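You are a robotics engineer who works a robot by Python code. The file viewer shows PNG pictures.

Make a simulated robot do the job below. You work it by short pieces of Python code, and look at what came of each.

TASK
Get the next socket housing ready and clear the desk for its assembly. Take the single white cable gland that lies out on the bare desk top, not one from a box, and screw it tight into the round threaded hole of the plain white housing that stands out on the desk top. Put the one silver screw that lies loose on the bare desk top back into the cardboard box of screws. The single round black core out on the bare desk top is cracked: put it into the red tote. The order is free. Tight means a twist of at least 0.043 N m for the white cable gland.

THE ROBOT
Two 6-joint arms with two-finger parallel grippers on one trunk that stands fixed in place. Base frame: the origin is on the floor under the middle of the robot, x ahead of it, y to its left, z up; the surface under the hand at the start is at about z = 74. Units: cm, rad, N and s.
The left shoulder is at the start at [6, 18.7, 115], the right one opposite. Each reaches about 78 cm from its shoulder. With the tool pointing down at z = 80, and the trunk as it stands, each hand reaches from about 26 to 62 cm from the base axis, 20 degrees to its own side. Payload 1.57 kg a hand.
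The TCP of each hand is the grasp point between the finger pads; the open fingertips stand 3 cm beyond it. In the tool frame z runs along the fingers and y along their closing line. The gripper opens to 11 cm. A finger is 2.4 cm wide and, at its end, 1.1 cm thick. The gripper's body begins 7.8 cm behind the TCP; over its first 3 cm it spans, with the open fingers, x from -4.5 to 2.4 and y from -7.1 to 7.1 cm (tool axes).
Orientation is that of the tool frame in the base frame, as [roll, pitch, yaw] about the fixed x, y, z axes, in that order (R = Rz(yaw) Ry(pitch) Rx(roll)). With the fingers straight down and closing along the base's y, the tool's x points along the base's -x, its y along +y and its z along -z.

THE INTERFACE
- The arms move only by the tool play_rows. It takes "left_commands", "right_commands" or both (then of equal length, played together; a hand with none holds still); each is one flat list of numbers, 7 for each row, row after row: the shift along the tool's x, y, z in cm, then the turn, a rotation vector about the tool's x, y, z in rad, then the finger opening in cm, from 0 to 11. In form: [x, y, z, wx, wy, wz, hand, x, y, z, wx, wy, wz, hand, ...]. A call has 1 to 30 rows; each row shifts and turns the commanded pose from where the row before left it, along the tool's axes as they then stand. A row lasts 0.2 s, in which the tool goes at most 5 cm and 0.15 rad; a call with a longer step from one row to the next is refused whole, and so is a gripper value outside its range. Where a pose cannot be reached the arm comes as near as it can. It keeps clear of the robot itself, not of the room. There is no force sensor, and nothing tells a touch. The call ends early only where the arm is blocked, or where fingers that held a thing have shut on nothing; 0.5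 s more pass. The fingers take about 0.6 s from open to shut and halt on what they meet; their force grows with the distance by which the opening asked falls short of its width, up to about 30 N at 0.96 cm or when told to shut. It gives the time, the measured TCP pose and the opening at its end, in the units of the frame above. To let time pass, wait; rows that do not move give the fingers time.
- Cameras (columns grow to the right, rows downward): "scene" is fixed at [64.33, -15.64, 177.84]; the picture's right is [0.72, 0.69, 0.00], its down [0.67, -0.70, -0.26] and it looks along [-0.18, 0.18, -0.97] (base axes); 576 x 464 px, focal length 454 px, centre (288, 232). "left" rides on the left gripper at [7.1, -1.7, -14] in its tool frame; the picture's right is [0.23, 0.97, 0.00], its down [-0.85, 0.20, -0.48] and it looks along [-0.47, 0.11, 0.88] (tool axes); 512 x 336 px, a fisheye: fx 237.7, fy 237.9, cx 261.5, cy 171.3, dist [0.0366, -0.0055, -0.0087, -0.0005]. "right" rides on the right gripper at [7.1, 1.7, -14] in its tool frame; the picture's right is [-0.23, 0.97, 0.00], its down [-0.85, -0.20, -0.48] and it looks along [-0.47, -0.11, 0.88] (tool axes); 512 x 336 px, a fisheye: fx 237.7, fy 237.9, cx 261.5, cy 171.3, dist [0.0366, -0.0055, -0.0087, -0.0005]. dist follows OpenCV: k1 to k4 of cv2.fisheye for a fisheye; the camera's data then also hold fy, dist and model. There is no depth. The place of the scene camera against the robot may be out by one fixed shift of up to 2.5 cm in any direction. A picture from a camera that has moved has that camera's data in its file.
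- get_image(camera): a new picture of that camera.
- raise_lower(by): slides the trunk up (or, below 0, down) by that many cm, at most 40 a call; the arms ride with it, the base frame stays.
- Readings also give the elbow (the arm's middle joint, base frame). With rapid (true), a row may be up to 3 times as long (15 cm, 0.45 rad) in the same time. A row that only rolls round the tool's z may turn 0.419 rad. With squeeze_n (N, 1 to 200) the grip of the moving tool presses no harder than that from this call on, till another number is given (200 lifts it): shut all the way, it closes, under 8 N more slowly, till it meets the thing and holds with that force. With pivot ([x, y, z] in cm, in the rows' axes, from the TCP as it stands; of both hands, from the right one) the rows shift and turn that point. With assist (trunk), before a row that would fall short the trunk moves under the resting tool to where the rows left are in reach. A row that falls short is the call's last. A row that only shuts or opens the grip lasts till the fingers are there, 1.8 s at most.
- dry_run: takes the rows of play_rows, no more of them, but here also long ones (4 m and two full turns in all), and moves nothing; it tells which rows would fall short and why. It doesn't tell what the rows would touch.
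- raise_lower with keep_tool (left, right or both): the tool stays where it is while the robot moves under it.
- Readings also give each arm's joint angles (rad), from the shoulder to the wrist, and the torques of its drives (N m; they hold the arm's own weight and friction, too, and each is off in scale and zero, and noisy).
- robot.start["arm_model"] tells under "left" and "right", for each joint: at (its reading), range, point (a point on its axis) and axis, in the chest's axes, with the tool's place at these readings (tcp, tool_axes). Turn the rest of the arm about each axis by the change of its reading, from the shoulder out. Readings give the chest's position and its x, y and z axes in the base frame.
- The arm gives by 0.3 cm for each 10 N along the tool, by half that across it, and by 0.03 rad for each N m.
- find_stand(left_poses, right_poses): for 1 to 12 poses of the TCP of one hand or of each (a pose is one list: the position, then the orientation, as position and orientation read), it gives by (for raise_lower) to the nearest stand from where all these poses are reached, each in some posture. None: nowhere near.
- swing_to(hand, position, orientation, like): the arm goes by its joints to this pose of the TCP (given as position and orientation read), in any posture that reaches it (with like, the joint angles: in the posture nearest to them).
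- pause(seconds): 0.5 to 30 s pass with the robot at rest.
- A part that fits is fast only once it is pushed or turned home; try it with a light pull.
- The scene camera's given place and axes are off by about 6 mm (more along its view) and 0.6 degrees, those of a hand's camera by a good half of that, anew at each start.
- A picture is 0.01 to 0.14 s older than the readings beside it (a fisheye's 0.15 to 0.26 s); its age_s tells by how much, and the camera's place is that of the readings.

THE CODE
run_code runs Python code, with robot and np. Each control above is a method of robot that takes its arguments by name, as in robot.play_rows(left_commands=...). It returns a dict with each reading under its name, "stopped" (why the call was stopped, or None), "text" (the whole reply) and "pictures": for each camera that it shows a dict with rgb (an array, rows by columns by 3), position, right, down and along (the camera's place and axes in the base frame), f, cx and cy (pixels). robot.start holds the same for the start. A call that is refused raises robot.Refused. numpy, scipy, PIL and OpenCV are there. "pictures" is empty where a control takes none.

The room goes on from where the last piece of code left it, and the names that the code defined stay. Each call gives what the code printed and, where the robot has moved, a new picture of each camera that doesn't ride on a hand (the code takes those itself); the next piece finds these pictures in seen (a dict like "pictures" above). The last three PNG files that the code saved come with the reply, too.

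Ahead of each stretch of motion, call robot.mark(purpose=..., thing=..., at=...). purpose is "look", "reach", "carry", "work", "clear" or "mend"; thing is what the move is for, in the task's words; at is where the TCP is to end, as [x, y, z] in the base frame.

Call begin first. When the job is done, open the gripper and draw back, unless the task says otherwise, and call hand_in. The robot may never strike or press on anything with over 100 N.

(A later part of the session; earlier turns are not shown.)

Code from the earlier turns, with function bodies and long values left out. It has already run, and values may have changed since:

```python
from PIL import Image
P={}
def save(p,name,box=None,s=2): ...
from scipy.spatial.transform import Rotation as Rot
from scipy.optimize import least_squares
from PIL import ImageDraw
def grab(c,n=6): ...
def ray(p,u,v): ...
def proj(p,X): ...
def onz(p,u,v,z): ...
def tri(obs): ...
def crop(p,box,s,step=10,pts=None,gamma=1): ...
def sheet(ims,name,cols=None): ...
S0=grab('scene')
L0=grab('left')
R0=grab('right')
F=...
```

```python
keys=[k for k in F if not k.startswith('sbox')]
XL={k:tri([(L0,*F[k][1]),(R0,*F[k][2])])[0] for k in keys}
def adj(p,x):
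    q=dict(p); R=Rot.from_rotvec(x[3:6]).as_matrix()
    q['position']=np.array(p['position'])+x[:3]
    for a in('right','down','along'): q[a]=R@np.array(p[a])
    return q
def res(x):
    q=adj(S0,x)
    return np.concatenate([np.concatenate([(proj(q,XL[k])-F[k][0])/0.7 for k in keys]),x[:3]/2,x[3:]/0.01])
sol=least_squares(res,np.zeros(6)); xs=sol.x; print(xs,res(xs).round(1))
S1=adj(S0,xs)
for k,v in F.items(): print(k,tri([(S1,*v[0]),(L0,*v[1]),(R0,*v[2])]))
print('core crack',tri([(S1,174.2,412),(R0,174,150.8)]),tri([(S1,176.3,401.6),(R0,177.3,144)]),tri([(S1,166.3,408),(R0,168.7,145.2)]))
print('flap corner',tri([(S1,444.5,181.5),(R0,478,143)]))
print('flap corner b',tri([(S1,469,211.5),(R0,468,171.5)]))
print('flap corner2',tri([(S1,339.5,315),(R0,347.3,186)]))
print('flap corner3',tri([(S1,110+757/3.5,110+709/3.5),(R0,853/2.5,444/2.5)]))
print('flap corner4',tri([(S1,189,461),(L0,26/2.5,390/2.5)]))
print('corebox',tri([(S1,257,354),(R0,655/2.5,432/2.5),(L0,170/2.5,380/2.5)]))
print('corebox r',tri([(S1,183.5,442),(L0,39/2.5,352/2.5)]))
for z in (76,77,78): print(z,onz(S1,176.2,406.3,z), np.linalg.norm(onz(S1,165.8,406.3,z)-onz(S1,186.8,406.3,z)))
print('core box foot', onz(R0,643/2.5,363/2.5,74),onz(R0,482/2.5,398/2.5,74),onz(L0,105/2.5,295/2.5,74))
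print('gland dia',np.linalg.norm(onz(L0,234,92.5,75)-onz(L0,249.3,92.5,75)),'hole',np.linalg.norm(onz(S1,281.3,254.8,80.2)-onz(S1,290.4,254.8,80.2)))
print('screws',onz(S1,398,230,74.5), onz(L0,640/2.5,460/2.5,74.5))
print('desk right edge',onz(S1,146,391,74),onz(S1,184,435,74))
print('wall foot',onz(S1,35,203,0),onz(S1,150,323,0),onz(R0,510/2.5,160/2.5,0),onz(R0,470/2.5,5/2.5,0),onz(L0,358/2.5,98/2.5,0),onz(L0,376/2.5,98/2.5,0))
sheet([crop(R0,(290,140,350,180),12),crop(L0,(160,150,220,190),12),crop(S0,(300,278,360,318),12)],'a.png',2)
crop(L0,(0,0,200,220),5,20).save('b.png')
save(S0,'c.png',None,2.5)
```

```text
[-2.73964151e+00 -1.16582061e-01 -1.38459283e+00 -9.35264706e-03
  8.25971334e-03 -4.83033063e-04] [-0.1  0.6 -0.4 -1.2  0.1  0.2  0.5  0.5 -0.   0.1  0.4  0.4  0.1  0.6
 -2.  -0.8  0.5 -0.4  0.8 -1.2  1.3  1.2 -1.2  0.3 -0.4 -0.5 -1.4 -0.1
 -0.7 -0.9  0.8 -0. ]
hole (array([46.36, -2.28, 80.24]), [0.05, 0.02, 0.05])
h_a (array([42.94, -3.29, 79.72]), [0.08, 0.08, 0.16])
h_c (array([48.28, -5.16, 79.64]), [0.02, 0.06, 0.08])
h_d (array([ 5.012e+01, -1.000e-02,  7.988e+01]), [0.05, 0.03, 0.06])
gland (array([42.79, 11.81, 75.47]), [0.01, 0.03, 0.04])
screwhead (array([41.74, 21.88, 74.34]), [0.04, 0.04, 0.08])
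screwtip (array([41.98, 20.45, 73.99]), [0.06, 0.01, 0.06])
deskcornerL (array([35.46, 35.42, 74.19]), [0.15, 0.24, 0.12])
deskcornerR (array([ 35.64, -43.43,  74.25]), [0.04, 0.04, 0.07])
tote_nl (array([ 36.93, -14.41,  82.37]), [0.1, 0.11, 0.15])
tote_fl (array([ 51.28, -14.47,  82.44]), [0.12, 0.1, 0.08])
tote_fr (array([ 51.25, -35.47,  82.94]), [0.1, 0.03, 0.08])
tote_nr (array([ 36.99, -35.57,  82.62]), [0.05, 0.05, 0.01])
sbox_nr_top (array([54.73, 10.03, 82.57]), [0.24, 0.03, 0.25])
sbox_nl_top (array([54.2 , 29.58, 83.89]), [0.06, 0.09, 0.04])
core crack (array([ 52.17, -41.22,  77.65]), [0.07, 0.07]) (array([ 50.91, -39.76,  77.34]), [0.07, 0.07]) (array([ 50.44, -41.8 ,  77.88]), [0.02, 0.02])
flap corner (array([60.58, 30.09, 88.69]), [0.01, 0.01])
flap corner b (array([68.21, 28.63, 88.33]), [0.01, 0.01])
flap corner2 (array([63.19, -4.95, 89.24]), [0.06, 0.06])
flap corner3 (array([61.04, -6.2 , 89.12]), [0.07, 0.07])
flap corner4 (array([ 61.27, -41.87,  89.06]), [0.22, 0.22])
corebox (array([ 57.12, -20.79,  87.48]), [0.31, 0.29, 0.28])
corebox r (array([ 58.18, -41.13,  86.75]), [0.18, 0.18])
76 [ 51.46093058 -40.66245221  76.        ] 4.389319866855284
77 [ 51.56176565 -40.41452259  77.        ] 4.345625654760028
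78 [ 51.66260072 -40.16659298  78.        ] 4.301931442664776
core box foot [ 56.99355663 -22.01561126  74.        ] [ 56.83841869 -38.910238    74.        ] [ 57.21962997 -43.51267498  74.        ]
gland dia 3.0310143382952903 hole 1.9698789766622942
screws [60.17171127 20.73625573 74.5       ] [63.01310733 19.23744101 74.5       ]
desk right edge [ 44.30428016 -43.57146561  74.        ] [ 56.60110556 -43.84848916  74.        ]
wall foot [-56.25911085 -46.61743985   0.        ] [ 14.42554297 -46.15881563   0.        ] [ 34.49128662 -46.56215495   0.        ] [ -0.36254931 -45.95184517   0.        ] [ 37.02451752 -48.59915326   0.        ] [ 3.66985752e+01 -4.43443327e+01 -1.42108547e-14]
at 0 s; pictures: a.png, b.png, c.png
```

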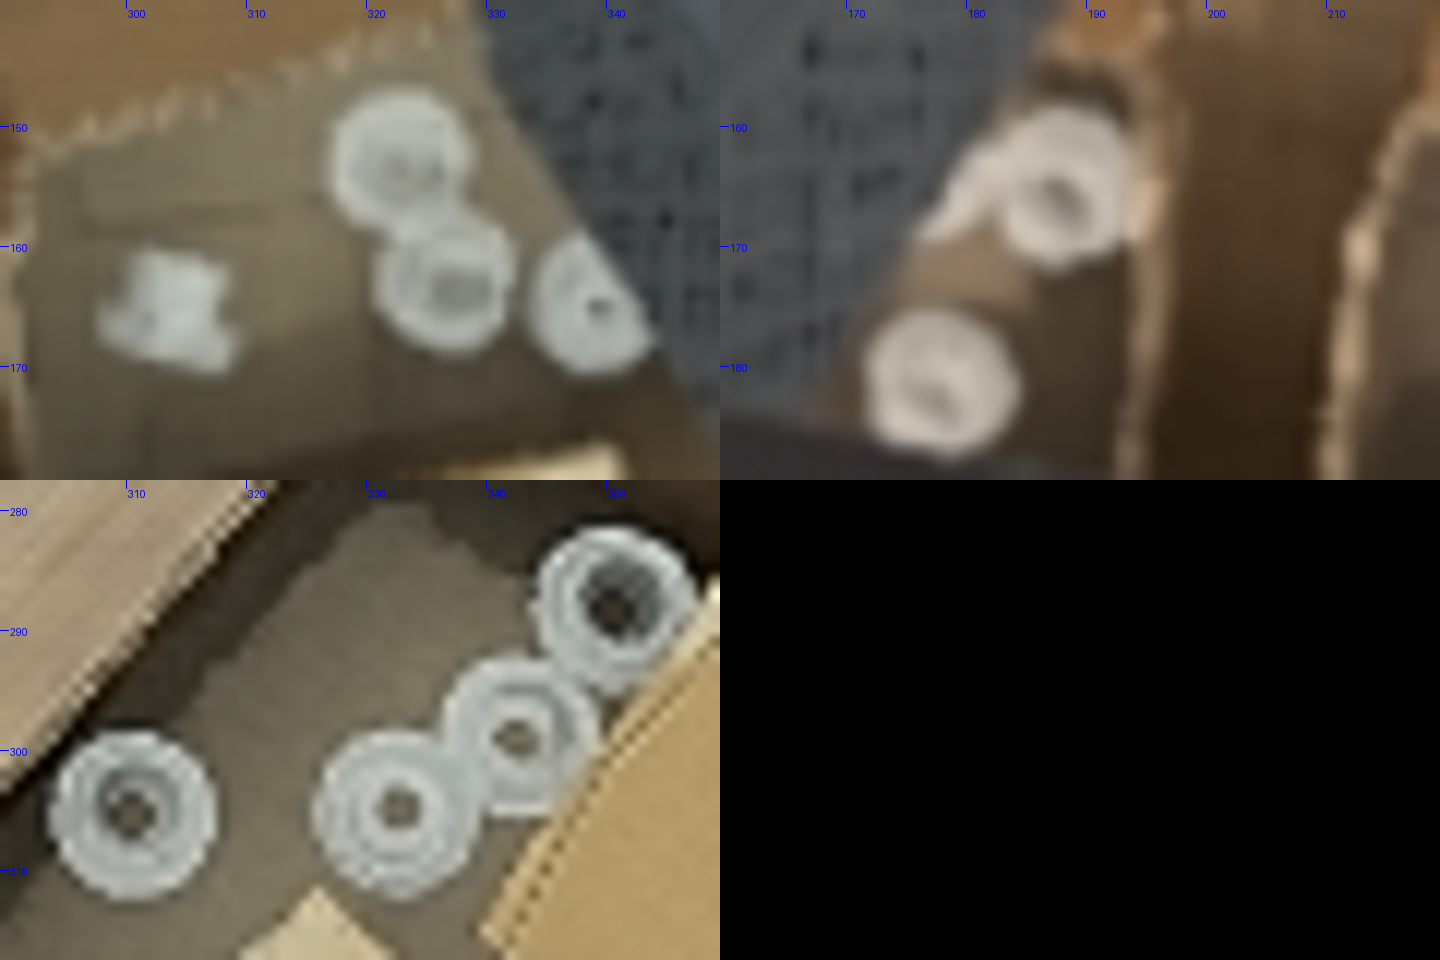

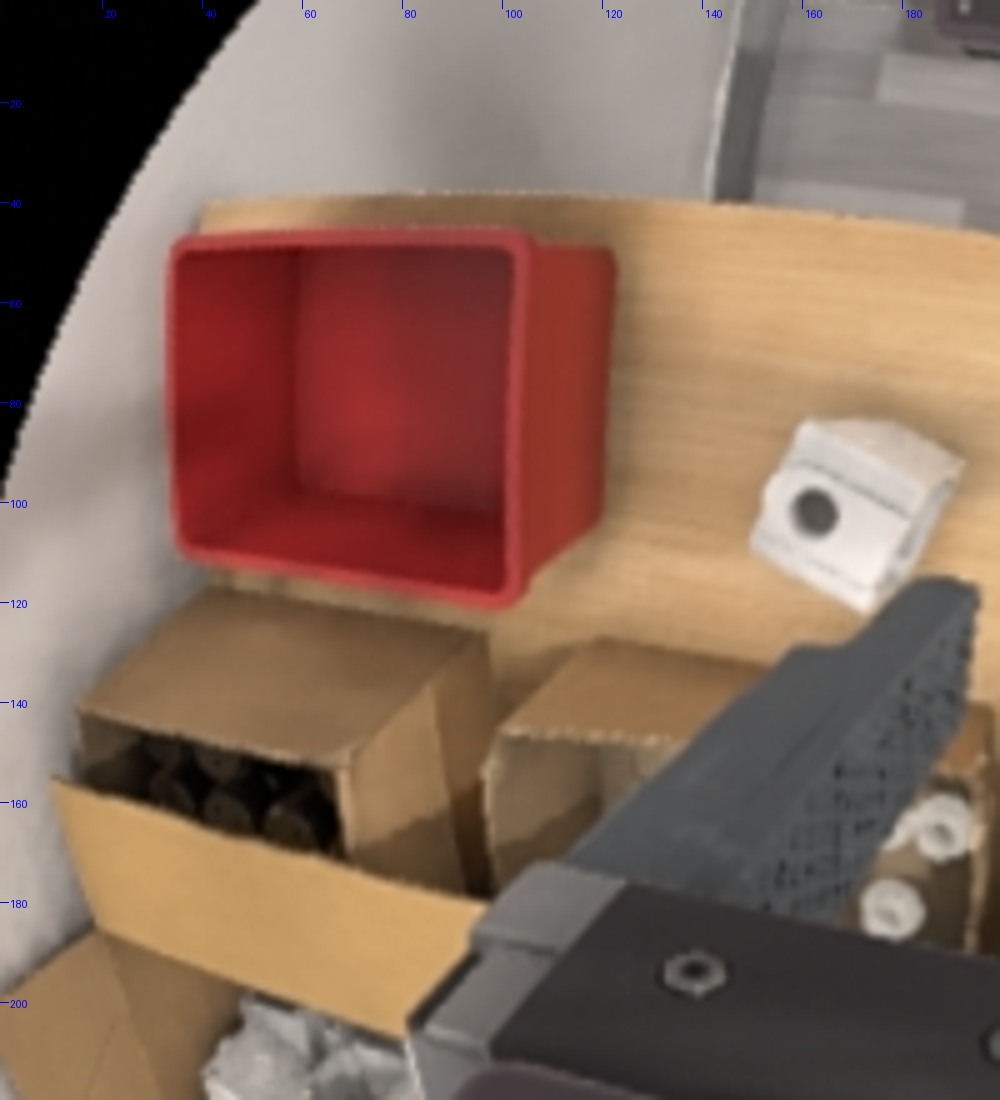

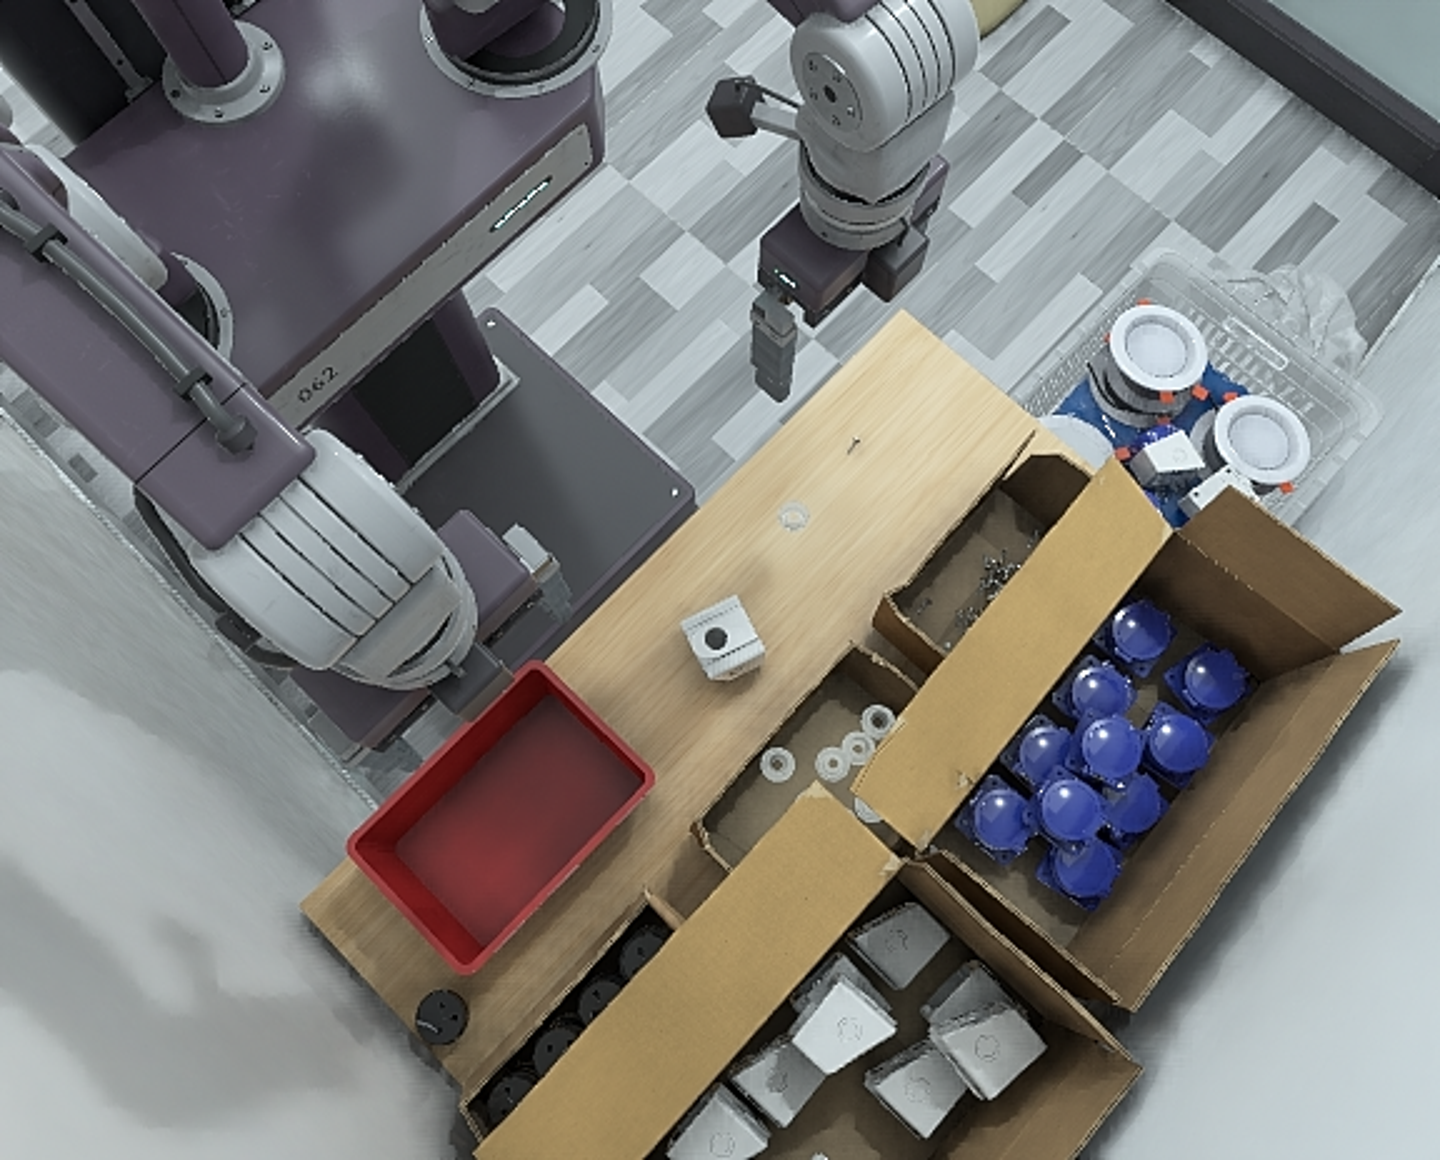

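```python
st=robot.start
def Rm(o): return Rot.from_euler('xyz',o).as_matrix()
def intool(p,pos,ori):
    R=Rm(ori); q=dict(p); q['position']=R.T@(p['position']-np.array(pos))
    for a in('right','down','along'): q[a]=R.T@p[a]
    return q
LT=intool(L0,st['left_position'],st['left_orientation']); RT=intool(R0,st['right_position'],st['right_orientation'])
print(LT['position'],RT['position'])
for n,uv,z in [('rail-',(318,443),-7.8),('rail+',(1030,572),-7.8),('tip- a',(460,289),3),('tip- b',(488,293),3),('tip- c',(484,345),3),('tip+ a',(836,371),3),('tip+ b',(860,375),3),('tip+ c',(817,428),3)]:
    print(n,onz(LT,uv[0]/2.5-.5,uv[1]/2.5-.5,z).round(2))
for n,uv,z in [('rail-',(288,586),-7.8),('rail+',(1000,458),-7.8),('tip- a',(447,383),3),('tip- b',(472,379),3),('tip- c',(494,435),3),('tip+ a',(821,300),3),('tip+ b',(848,295),3),('tip+ c',(826,356),3)]:
    print(n,onz(RT,uv[0]/2.5-.5,uv[1]/2.5-.5,z).round(2))
crop(S0,(270,0,410,170),7).save('a.png')
sheet([crop(S0,(90,260,170,340),7),crop(L0,(110,0,190,80),7),crop(R0,(160,0,240,80),7)],'b.png')
crop(S0,(60,160,240,320),7).save('c.png')
```

```text
[  7.19733114  -1.67309642 -14.12099405] [  7.21944741   1.76415127 -14.19454647]
rail- [ 2.6  -5.31 -7.8 ]
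rail+ [ 2.68  5.76 -7.8 ]
tip- a [ 1.51 -6.45  3.  ]
tip- b [ 1.55 -5.56  3.  ]
tip- c [-0.16 -5.48  3.  ]
tip+ a [1.56 5.58 3.  ]
tip+ b [1.63 6.43 3.  ]
tip+ c [-0.55  5.69  3.  ]
rail- [ 2.26 -5.82 -7.8 ]
rail+ [ 2.26  5.61 -7.8 ]
tip- a [ 1.29 -6.62  3.  ]
tip- b [ 1.21 -5.72  3.  ]
tip- c [-0.93 -5.72  3.  ]
tip+ a [1.29 5.59 3.  ]
tip+ b [1.28 6.46 3.  ]
tip+ c [-0.59  5.54  3.  ]
at 0 s; pictures: a.png, b.png, c.png
```

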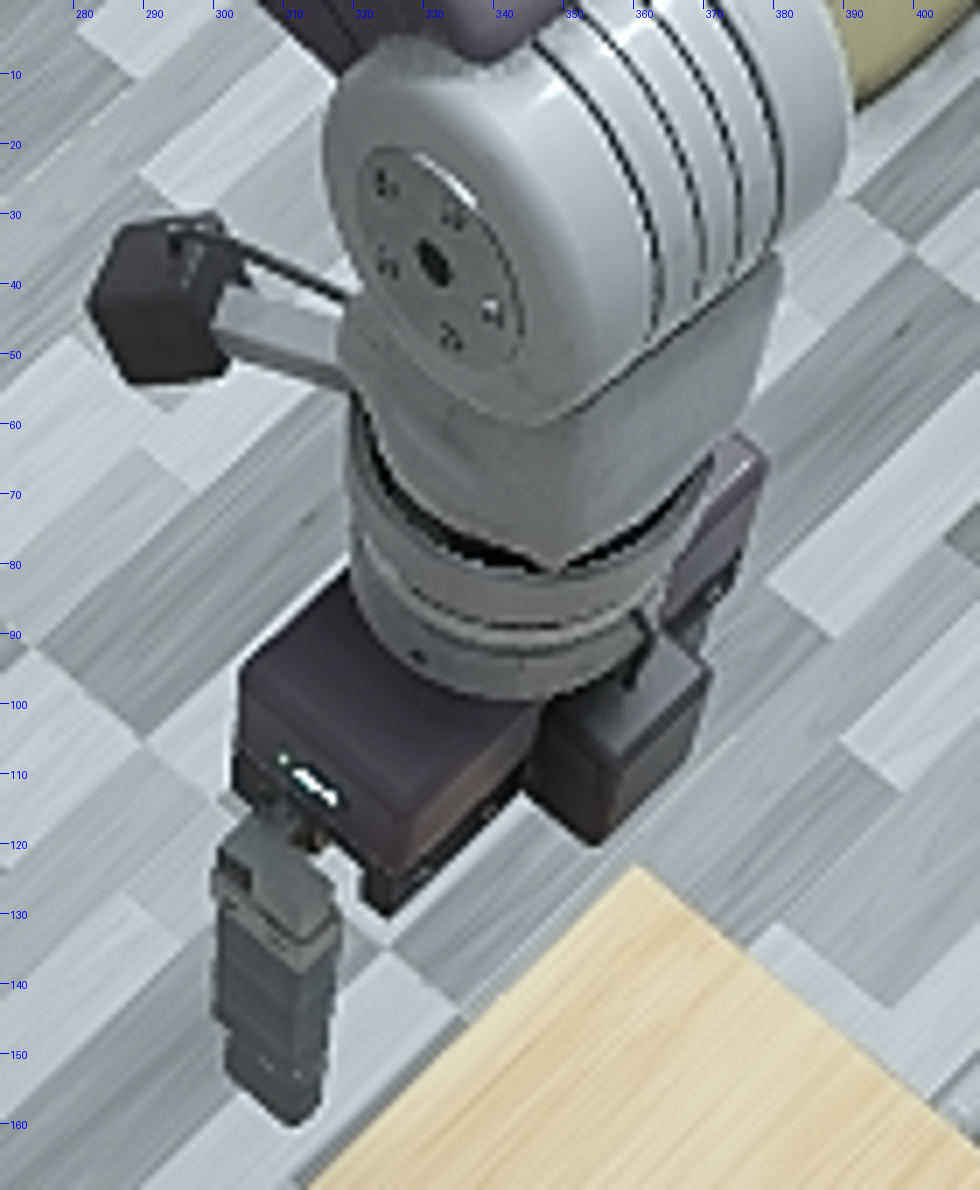

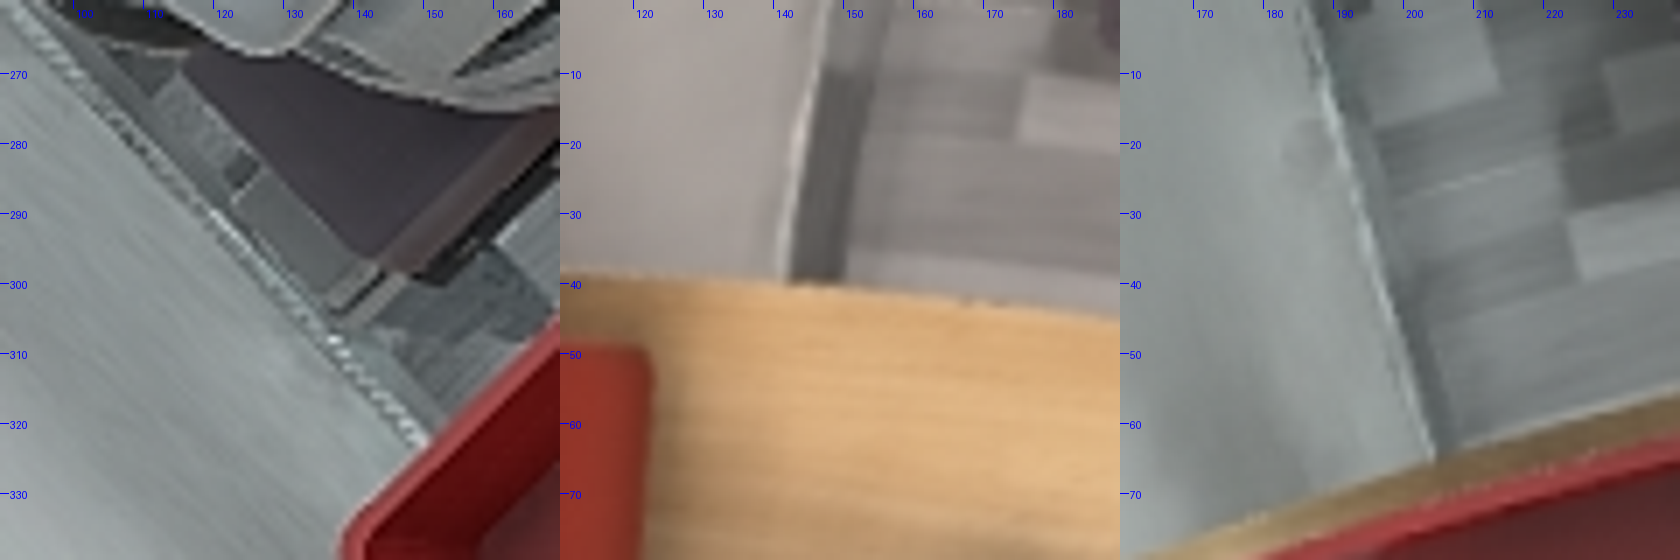

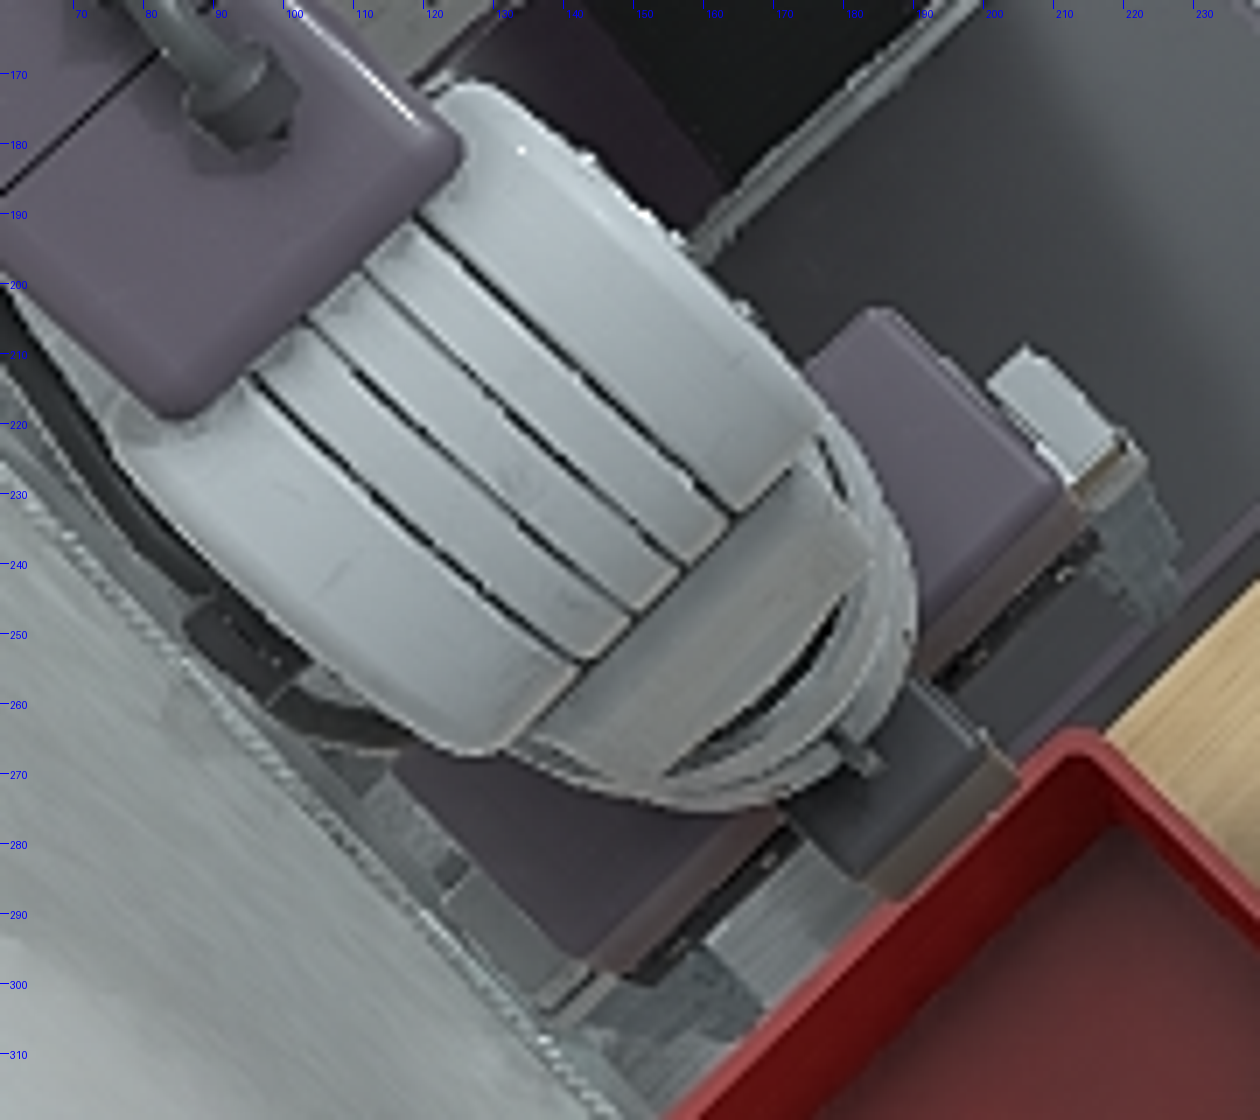

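```python
for z in (0,4,6,8,10):
    print(z,'L top',onz(L0,141.5,38,z).round(1),onz(L0,146.3,5,z).round(1),'R top',onz(R0,203.8,63,z).round(1),onz(R0,188.5,12,z).round(1),'S',onz(S1,149.5,322,z).round(1),onz(S1,120,290,z).round(1))
print('foot',onz(L0,150,39,0),onz(L0,155.5,5,0),onz(R0,208,63,0),onz(R0,196,20,0))
# core box top edge
for z in (84,85,86,87,88):
    print(z,onz(L0,15.5,142,z).round(1),onz(L0,40,146,z).round(1),onz(L0,66,151.5,z).round(1),'|',onz(R0,484/2.5,474/2.5,z).round(1),onz(R0,650/2.5,436/2.5,z).round(1),'|',onz(S1,183.5,442,z).round(1),onz(S1,215,410,z).round(1),onz(S1,255,361,z).round(1))
for z in (82.3,82.8):
    print('tote edges',onz(S1,160,364,z),onz(S1,225,353,z),onz(S1,239,285,z),onz(S1,176,299,z))
crop(R0,(140,100,300,240),8,gamma=.8).save('a.png')
crop(S0,(110,330,280,464),8,gamma=.8).save('b.png')
```

```text
0 L top [ 36.5 -49.7   0. ] [ 18.6 -50.1   0. ] R top [ 33.9 -46.5   0. ] [  5.1 -47.1   0. ] S [ 14. -46.   0.] [ -3.6 -45.8   0. ]
4 L top [ 36.4 -47.6   4. ] [ 19.1 -48.    4. ] R top [ 34.  -45.6   4. ] [  6.  -46.1   4. ] S [ 15.1 -45.4   4. ] [ -2.1 -45.2   4. ]
6 L top [ 36.3 -46.6   6. ] [ 19.4 -46.9   6. ] R top [ 34.  -45.1   6. ] [  6.5 -45.6   6. ] S [ 15.6 -45.    6. ] [ -1.3 -44.8   6. ]
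8 L top [ 36.3 -45.6   8. ] [ 19.6 -45.9   8. ] R top [ 34.1 -44.6   8. ] [  7.  -45.1   8. ] S [ 16.2 -44.7   8. ] [ -0.6 -44.5   8. ]
10 L top [ 36.3 -44.5  10. ] [ 19.9 -44.9  10. ] R top [ 34.1 -44.1  10. ] [  7.5 -44.6  10. ] S [ 16.7 -44.3  10. ] [  0.1 -44.1  10. ]
foot [ 36.61197571 -44.5945397    0.        ] [ 18.391127   -44.74842411   0.        ] [ 34.59426642 -44.35122836   0.        ] [ 10.58377718 -44.36332054   0.        ]
84 [ 60.6 -45.4  84. ] [ 59.7 -33.9  84. ] [ 59.4 -24.5  84. ] | [ 60.  -37.2  84. ] [ 59.6 -21.9  84. ] | [ 57.9 -42.   84. ] [ 58.1 -34.   84. ] [ 57.3 -22.3  84. ]
85 [ 59.9 -43.9  85. ] [ 59.1 -32.7  85. ] [ 58.7 -23.5  85. ] | [ 59.5 -36.7  85. ] [ 59.  -21.7  85. ] | [ 58.  -41.7  85. ] [ 58.2 -33.8  85. ] [ 57.3 -22.2  85. ]
86 [ 59.2 -42.3  86. ] [ 58.4 -31.4  86. ] [ 58.1 -22.5  86. ] | [ 58.9 -36.2  86. ] [ 58.5 -21.6  86. ] | [ 58.  -41.4  86. ] [ 58.2 -33.6  86. ] [ 57.4 -22.1  86. ]
87 [ 58.5 -40.8  87. ] [ 57.7 -30.2  87. ] [ 57.4 -21.5  87. ] | [ 58.3 -35.7  87. ] [ 57.9 -21.5  87. ] | [ 58.  -41.2  87. ] [ 58.2 -33.4  87. ] [ 57.4 -22.1  87. ]
88 [ 57.8 -39.2  88. ] [ 57.1 -28.9  88. ] [ 56.8 -20.5  88. ] | [ 57.8 -35.2  88. ] [ 57.4 -21.3  88. ] | [ 58.1 -40.9  88. ] [ 58.3 -33.2  88. ] [ 57.5 -22.   88. ]
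tote edges [ 43.89807744 -35.96786433  82.3       ] [ 51.76674188 -25.47750517  82.3       ] [ 44.04789216 -13.9090186   82.3       ] [ 36.67324391 -24.98002811  82.3       ]
tote edges [ 43.99202999 -35.86053495  82.8       ] [ 51.81890891 -25.42588348  82.8       ] [ 44.14104914 -13.91882984  82.8       ] [ 36.805563   -24.93104821  82.8       ]
at 0 s; pictures: a.png, b.png
```

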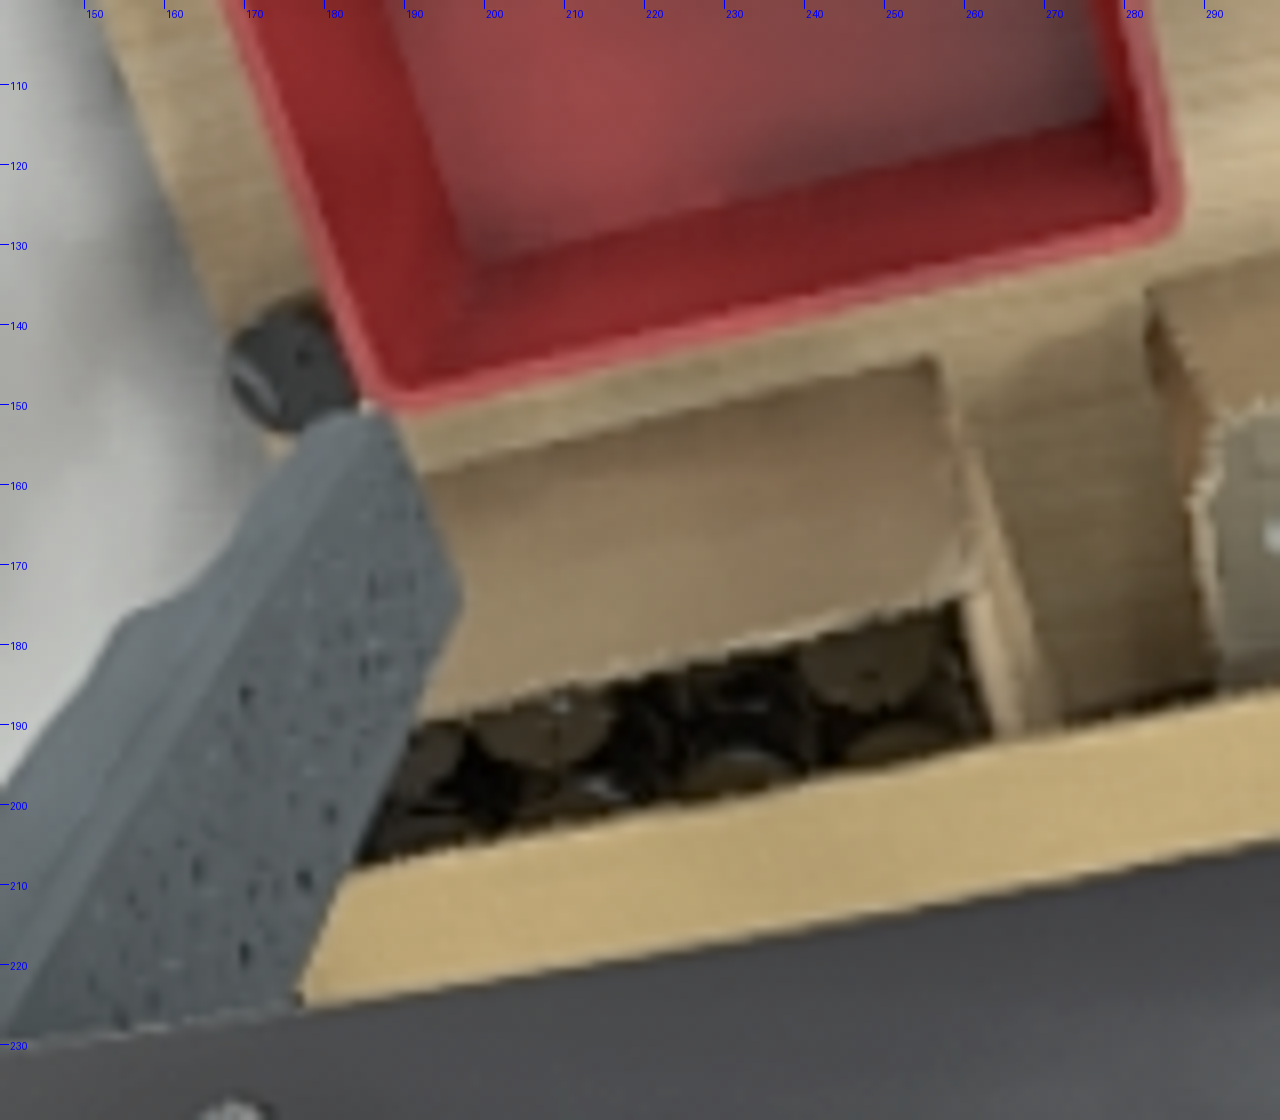

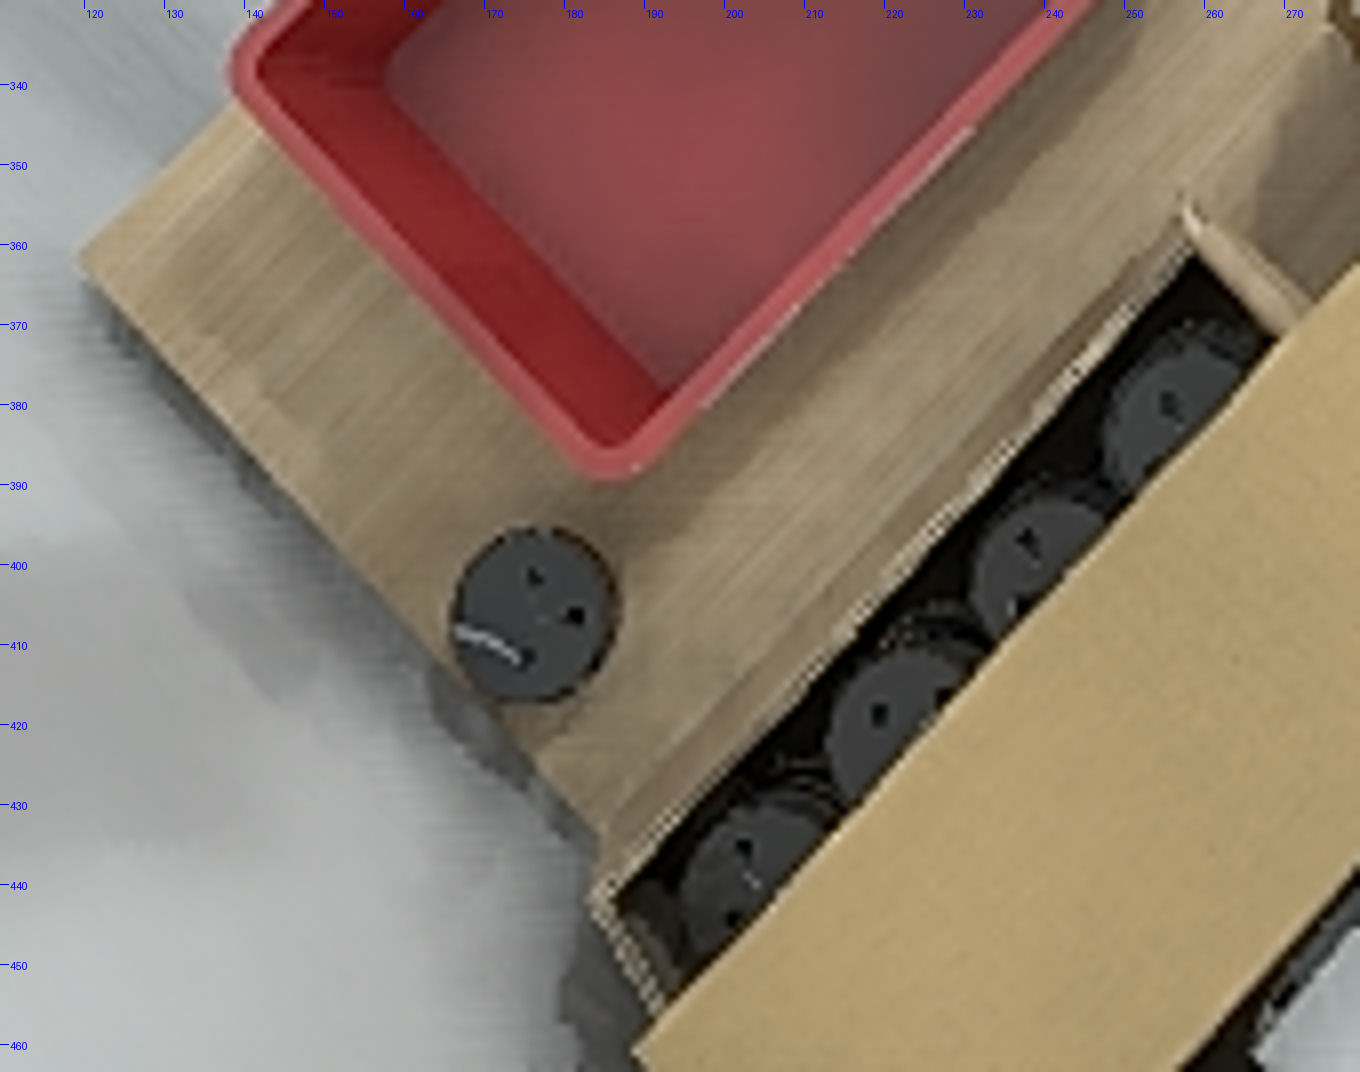

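```python
from scipy.spatial.transform import Slerp
D=np.deg2rad
def Rdown(xdeg):
    a=D(xdeg); x=np.array([np.cos(a),np.sin(a),0]); z=np.array([0,0,-1.]); return np.stack([x,np.cross(z,x),z],1)
def lean(R,todeg,deg):
    "the wrist leans toward base direction todeg"
    a=D(todeg); ax=np.array([-np.sin(a),np.cos(a),0]); return Rot.from_rotvec(ax*D(deg)).as_matrix()@R
CMD={h:[np.array(st[h+'_position'],float),Rm(st[h+'_orientation']),11.0] for h in('left','right')}
def plan(h,wps,v=4.0,w=0.14,smooth=0.0,n=None,start=None):
    p0,R0_,g0=start or CMD[h]; Ps=[p0];Rs=[R0_];Gs=[g0]
    for p,R,g in wps:
        Ps.append(np.array(p,float) if p is not None else Ps[-1]); Rs.append(R if R is not None else Rs[-1]); Gs.append(g if g is not None else Gs[-1])
    T=[0]
    for i in range(1,len(Ps)):
        T.append(T[-1]+max(np.linalg.norm(Ps[i]-Ps[i-1])/v,Rot.from_matrix(Rs[i-1].T@Rs[i]).magnitude()/w,1e-3))
    T=np.array(T); Ps=np.array(Ps); sl=Slerp(T,Rot.from_matrix(np.array(Rs)))
    N=n or int(np.ceil(T[-1]+1.0))
    wt=np.ones(N)
    if N>2: wt[0]=.5; wt[-1]=.5
    ts=np.minimum(np.cumsum(wt)/wt.sum()*T[-1],T[-1])
    out=[]
    for t in ts:
        hw=min(smooth,t,T[-1]-t); tt=t+np.linspace(-hw,hw,9)
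        out.append([np.array([np.interp(tt,T,Ps[:,k]).mean() for k in range(3)]),sl(t).as_matrix(),float(np.interp(t,T,Gs))])
    return out
def torows(h,poses,start=None):
    p,R,g=start or CMD[h]; rows=[]
    for q,Q,gg in poses:
        rows+=list(R.T@(q-p))+list(Rot.from_matrix(R.T@Q).as_rotvec())+[gg]; p,R=q,Q
    return [float(x) for x in rows]
LAST=st
def show(r,hs):
    for h in hs:
        e=Rot.from_matrix(Rm(r[h+'_orientation'])@CMD[h][1].T).as_rotvec()
        print(h,'pos',r[h+'_position'],'cmd',CMD[h][0].round(2),'rot err',e.round(3),'gap',r[h+'_finger_gap'],'\n  q',r[h+'_joint angles'],'tau',r[h+'_joint torques'])
    print('t',r['time'],'stopped',r['stopped'],'chest',r['chest position'])
def play(left=None,right=None,quiet=False,**kw):
    global LAST
    a={}
    if left: a['left_commands']=torows('left',left)
    if right: a['right_commands']=torows('right',right)
    r=robot.play_rows(**a,**kw); LAST=r
    if left: CMD['left']=list(left[-1])
    if right: CMD['right']=list(right[-1])
    if not quiet: show(r,[h for h,x in(('left',left),('right',right)) if x])
    if r['stopped']: print(r['text'])
    return r
def dry(h,poses):
    r=robot.dry_run(**{h+'_commands':torows(h,[[np.array(p,float),R,g] for p,R,g in poses])}); print(r['text'])
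R_screw=Rdown(279.5)
R_core=lean(lean(Rdown(90),90,10),180,4)
R_hold=lean(Rdown(250.5),70.5,60)
dry('left',[((41.86,21.2,83),R_screw,3),((41.86,21.2,77.1),R_screw,3),((46,20,90),R_screw,3),((56,17,90),lean(Rdown(270),180,18),3),((58.5,17,79.5),lean(Rdown(270),180,18),3),((54,17,90),lean(Rdown(270),180,18),3),((49,5,84),R_hold,8),((46.8,-0.8,77.8),R_hold,8)])
dry('right',[((50.5,-38,90),R_core,6),((51.5,-40,78.3),R_core,6),((50.5,-38,90),R_core,6),((44.3,-26,90),R_core,6),((44.3,-26,79),R_core,6),((44.3,-26,90),R_core,6),((42.8,11.8,90),Rdown(270),6),((42.8,11.8,78),Rdown(270),6),((46.4,-2.3,86),Rdown(330),6)])
```

```text
every row is in reach
right hand would fall short: row 7, 8, 9 (row 7: joint 6 at its end (1 is at the shoulder); short by 25.5 cm and 2.094 rad; another posture of the arm reaches the last pose; with assist the robot looks for a place from which the rows are in reach)
at 0 s; pictures: scene
```

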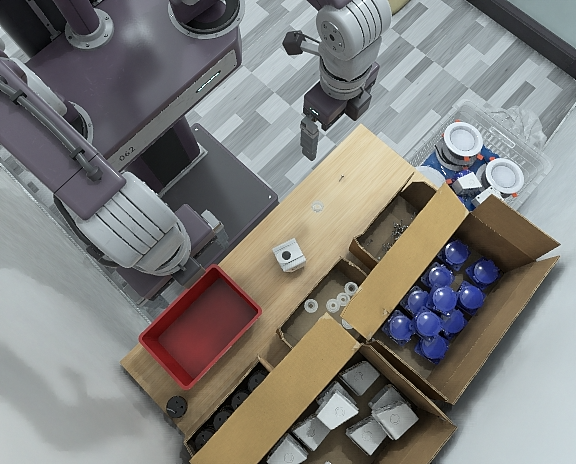

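```python
robot.mark(purpose='reach',thing='loose silver screw',at=[41.86,21.3,77.1])
ps=plan('left',[((41.86,21.3,82),R_screw,3.0)]); print(len(ps))
r=play(left=ps)
L1=grab('left'); L1r=r; R1=grab('right')
save(L1,'a.png',None,2.5)
u=proj(L1,(41.86,21.2,74.2)).astype(int); g=proj(L1,(42.8,11.8,75.3)).astype(int)
sheet([crop(L1,(u[0]-25,u[1]-25,u[0]+25,u[1]+25),14,5),crop(L1,(g[0]-25,g[1]-25,g[0]+25,g[1]+25),14,5)],'b.png')
```

```text
14
left pos [41.84, 21.4, 82.04] cmd [41.86 21.3  82.  ] rot err [-0.001 -0.003 -0.001] gap 3.02 
  q [0.073, 0.934, 0.0, 1.904, 0.007, 0.298, 1.656] tau [-0.06, -10.53, -0.26, -1.66, -0.06, 0.02, -0.05]
t 3.8 stopped None chest [0.04, -0.01, 114.99]
at 4 s; pictures: scene, a.png, b.png
```

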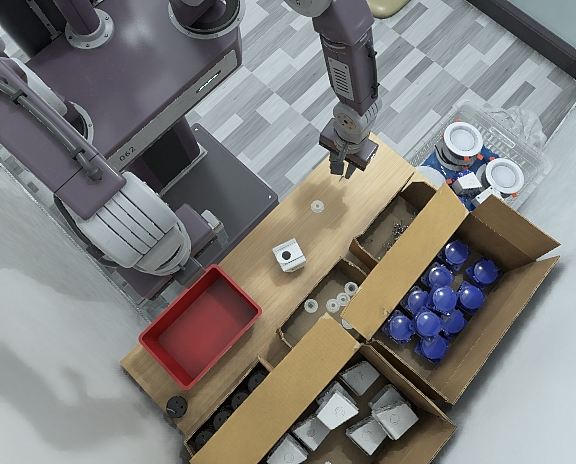

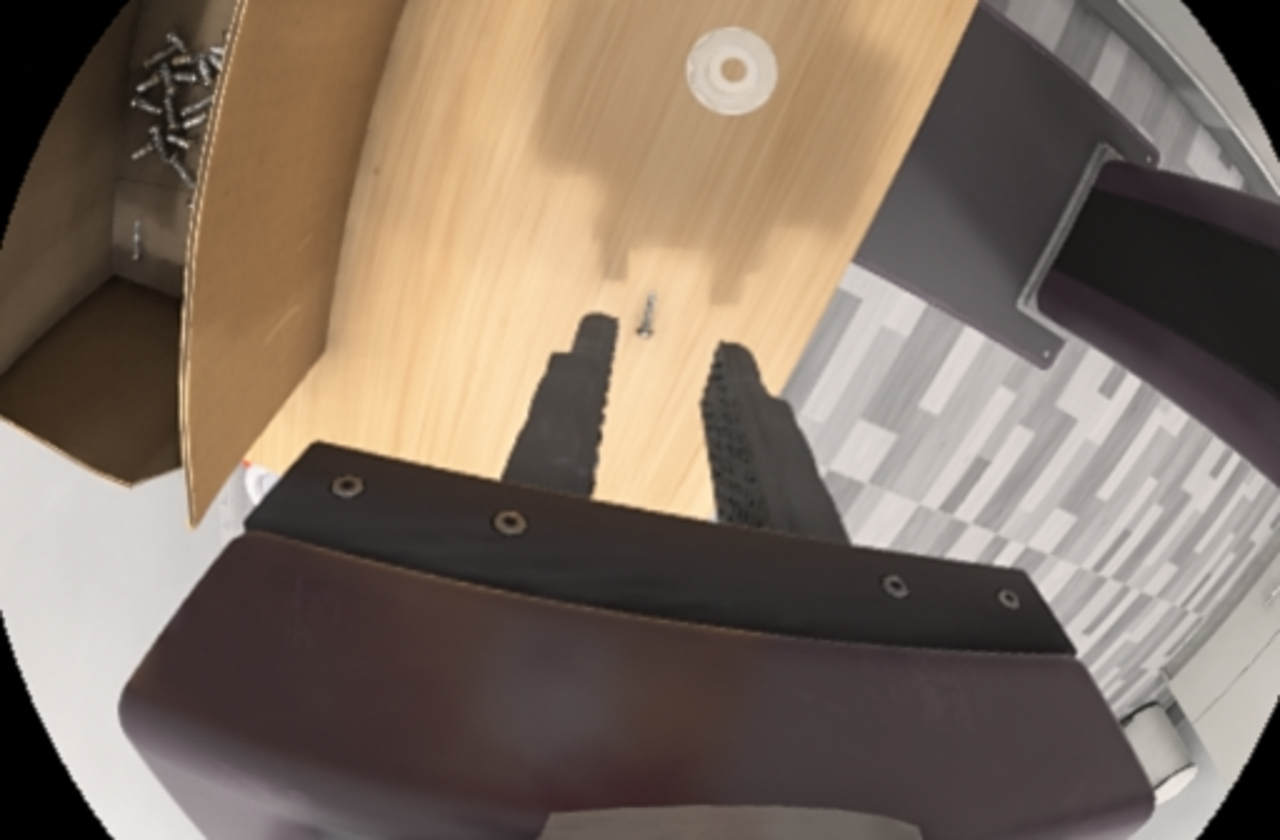

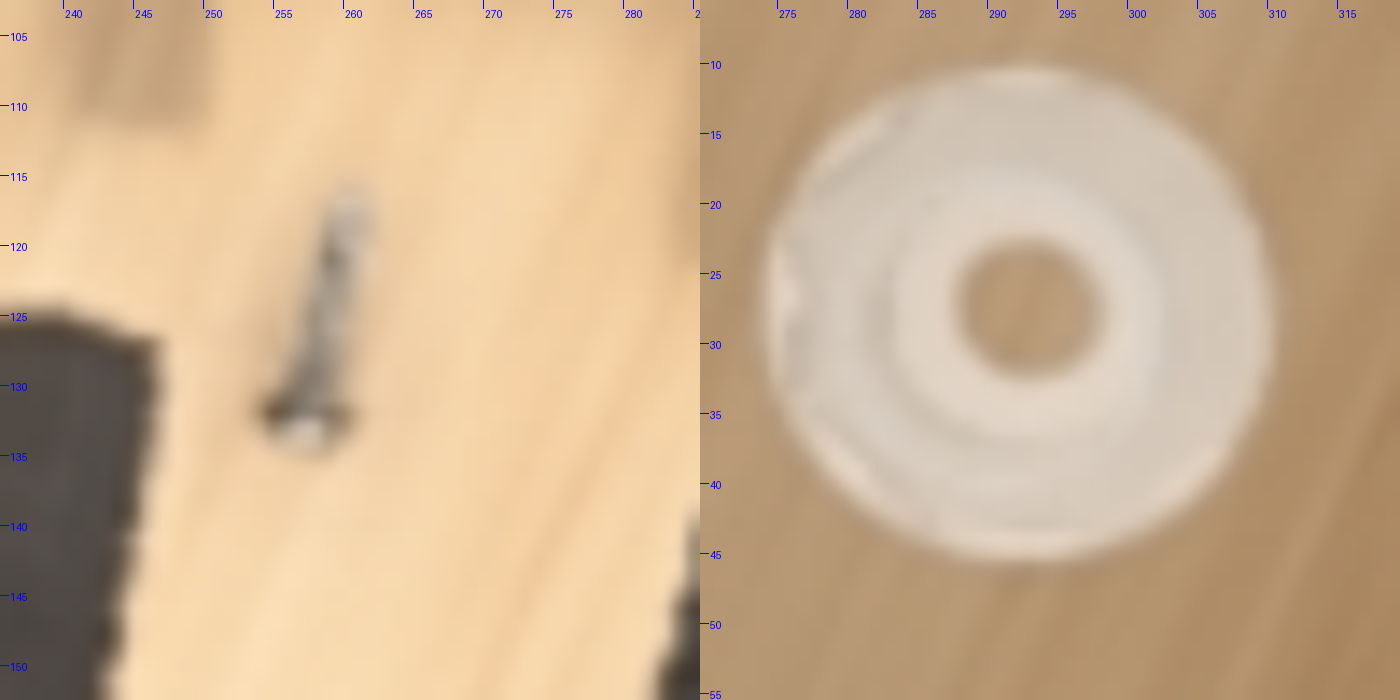

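```python
print(tri([(L1,257.2,132.3),(R0,419.7,56),(L0,292,98)]),tri([(L1,260.5,116),(R0,414.3,57),(L0,284.6,97.2)]))
print(onz(L1,257.2,132.3,74.3),onz(L1,260.5,116,74.15),np.linalg.norm(onz(L1,253.7,131.7,74.3)-onz(L1,260.7,132.7,74.3)))
def cc(p,u,v,h=10,s=15,g=1,pts=None): 
    u=int(round(u));v=int(round(v)); return crop(p,(u-h,v-h,u+h,v+h),s,5,gamma=g,pts=pts)
sheet([cc(L0,u/2.5,v/2.5,g=.7) for u,v in[(347,486),(510,522),(895,586),(1009,598)]]+[cc(R0,u/2.5,v/2.5,g=.7) for u,v in[(305,615),(420,604),(805,543),(967,504)]]
 +[cc(L0,u/2.5,v/2.5,g=.7) for u,v in[(318,443),(1030,572),(477,295),(845,378)]]+[cc(R0,u/2.5,v/2.5,g=.7) for u,v in[(288,586),(1000,458),(462,385),(835,300)]],'a.png',4)
sheet([cc(L0,697/2.5,41/2.5),cc(L1,1047/2.5,354/2.5),cc(S0,270,196),cc(R0,829/2.5,3/2.5),cc(L0,481/2.5,4/2.5),cc(L1,1150/2.5,158/2.5),cc(S0,196,129),cc(R0,621/2.5,33/2.5),
 cc(L0,795/2.5,455/2.5),cc(L1,193/2.5,526/2.5),cc(S0,413,172),cc(R0,467,111),cc(L0,752/2.5,397/2.5),cc(L1,325/2.5,350/2.5),cc(L1,290,140),cc(R0,439,103)],'b.png',4)
```

```text
(array([41.9 , 21.95, 73.95]), [0.25, 0.17, 0.14]) (array([42.16, 20.43, 73.63]), [0.33, 0.2, 0.14])
[42.13520102 21.65854282 74.3       ] [42.45249372 20.06868311 74.15      ] 0.6831312462421636
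at 4 s; pictures: a.png, b.png
```

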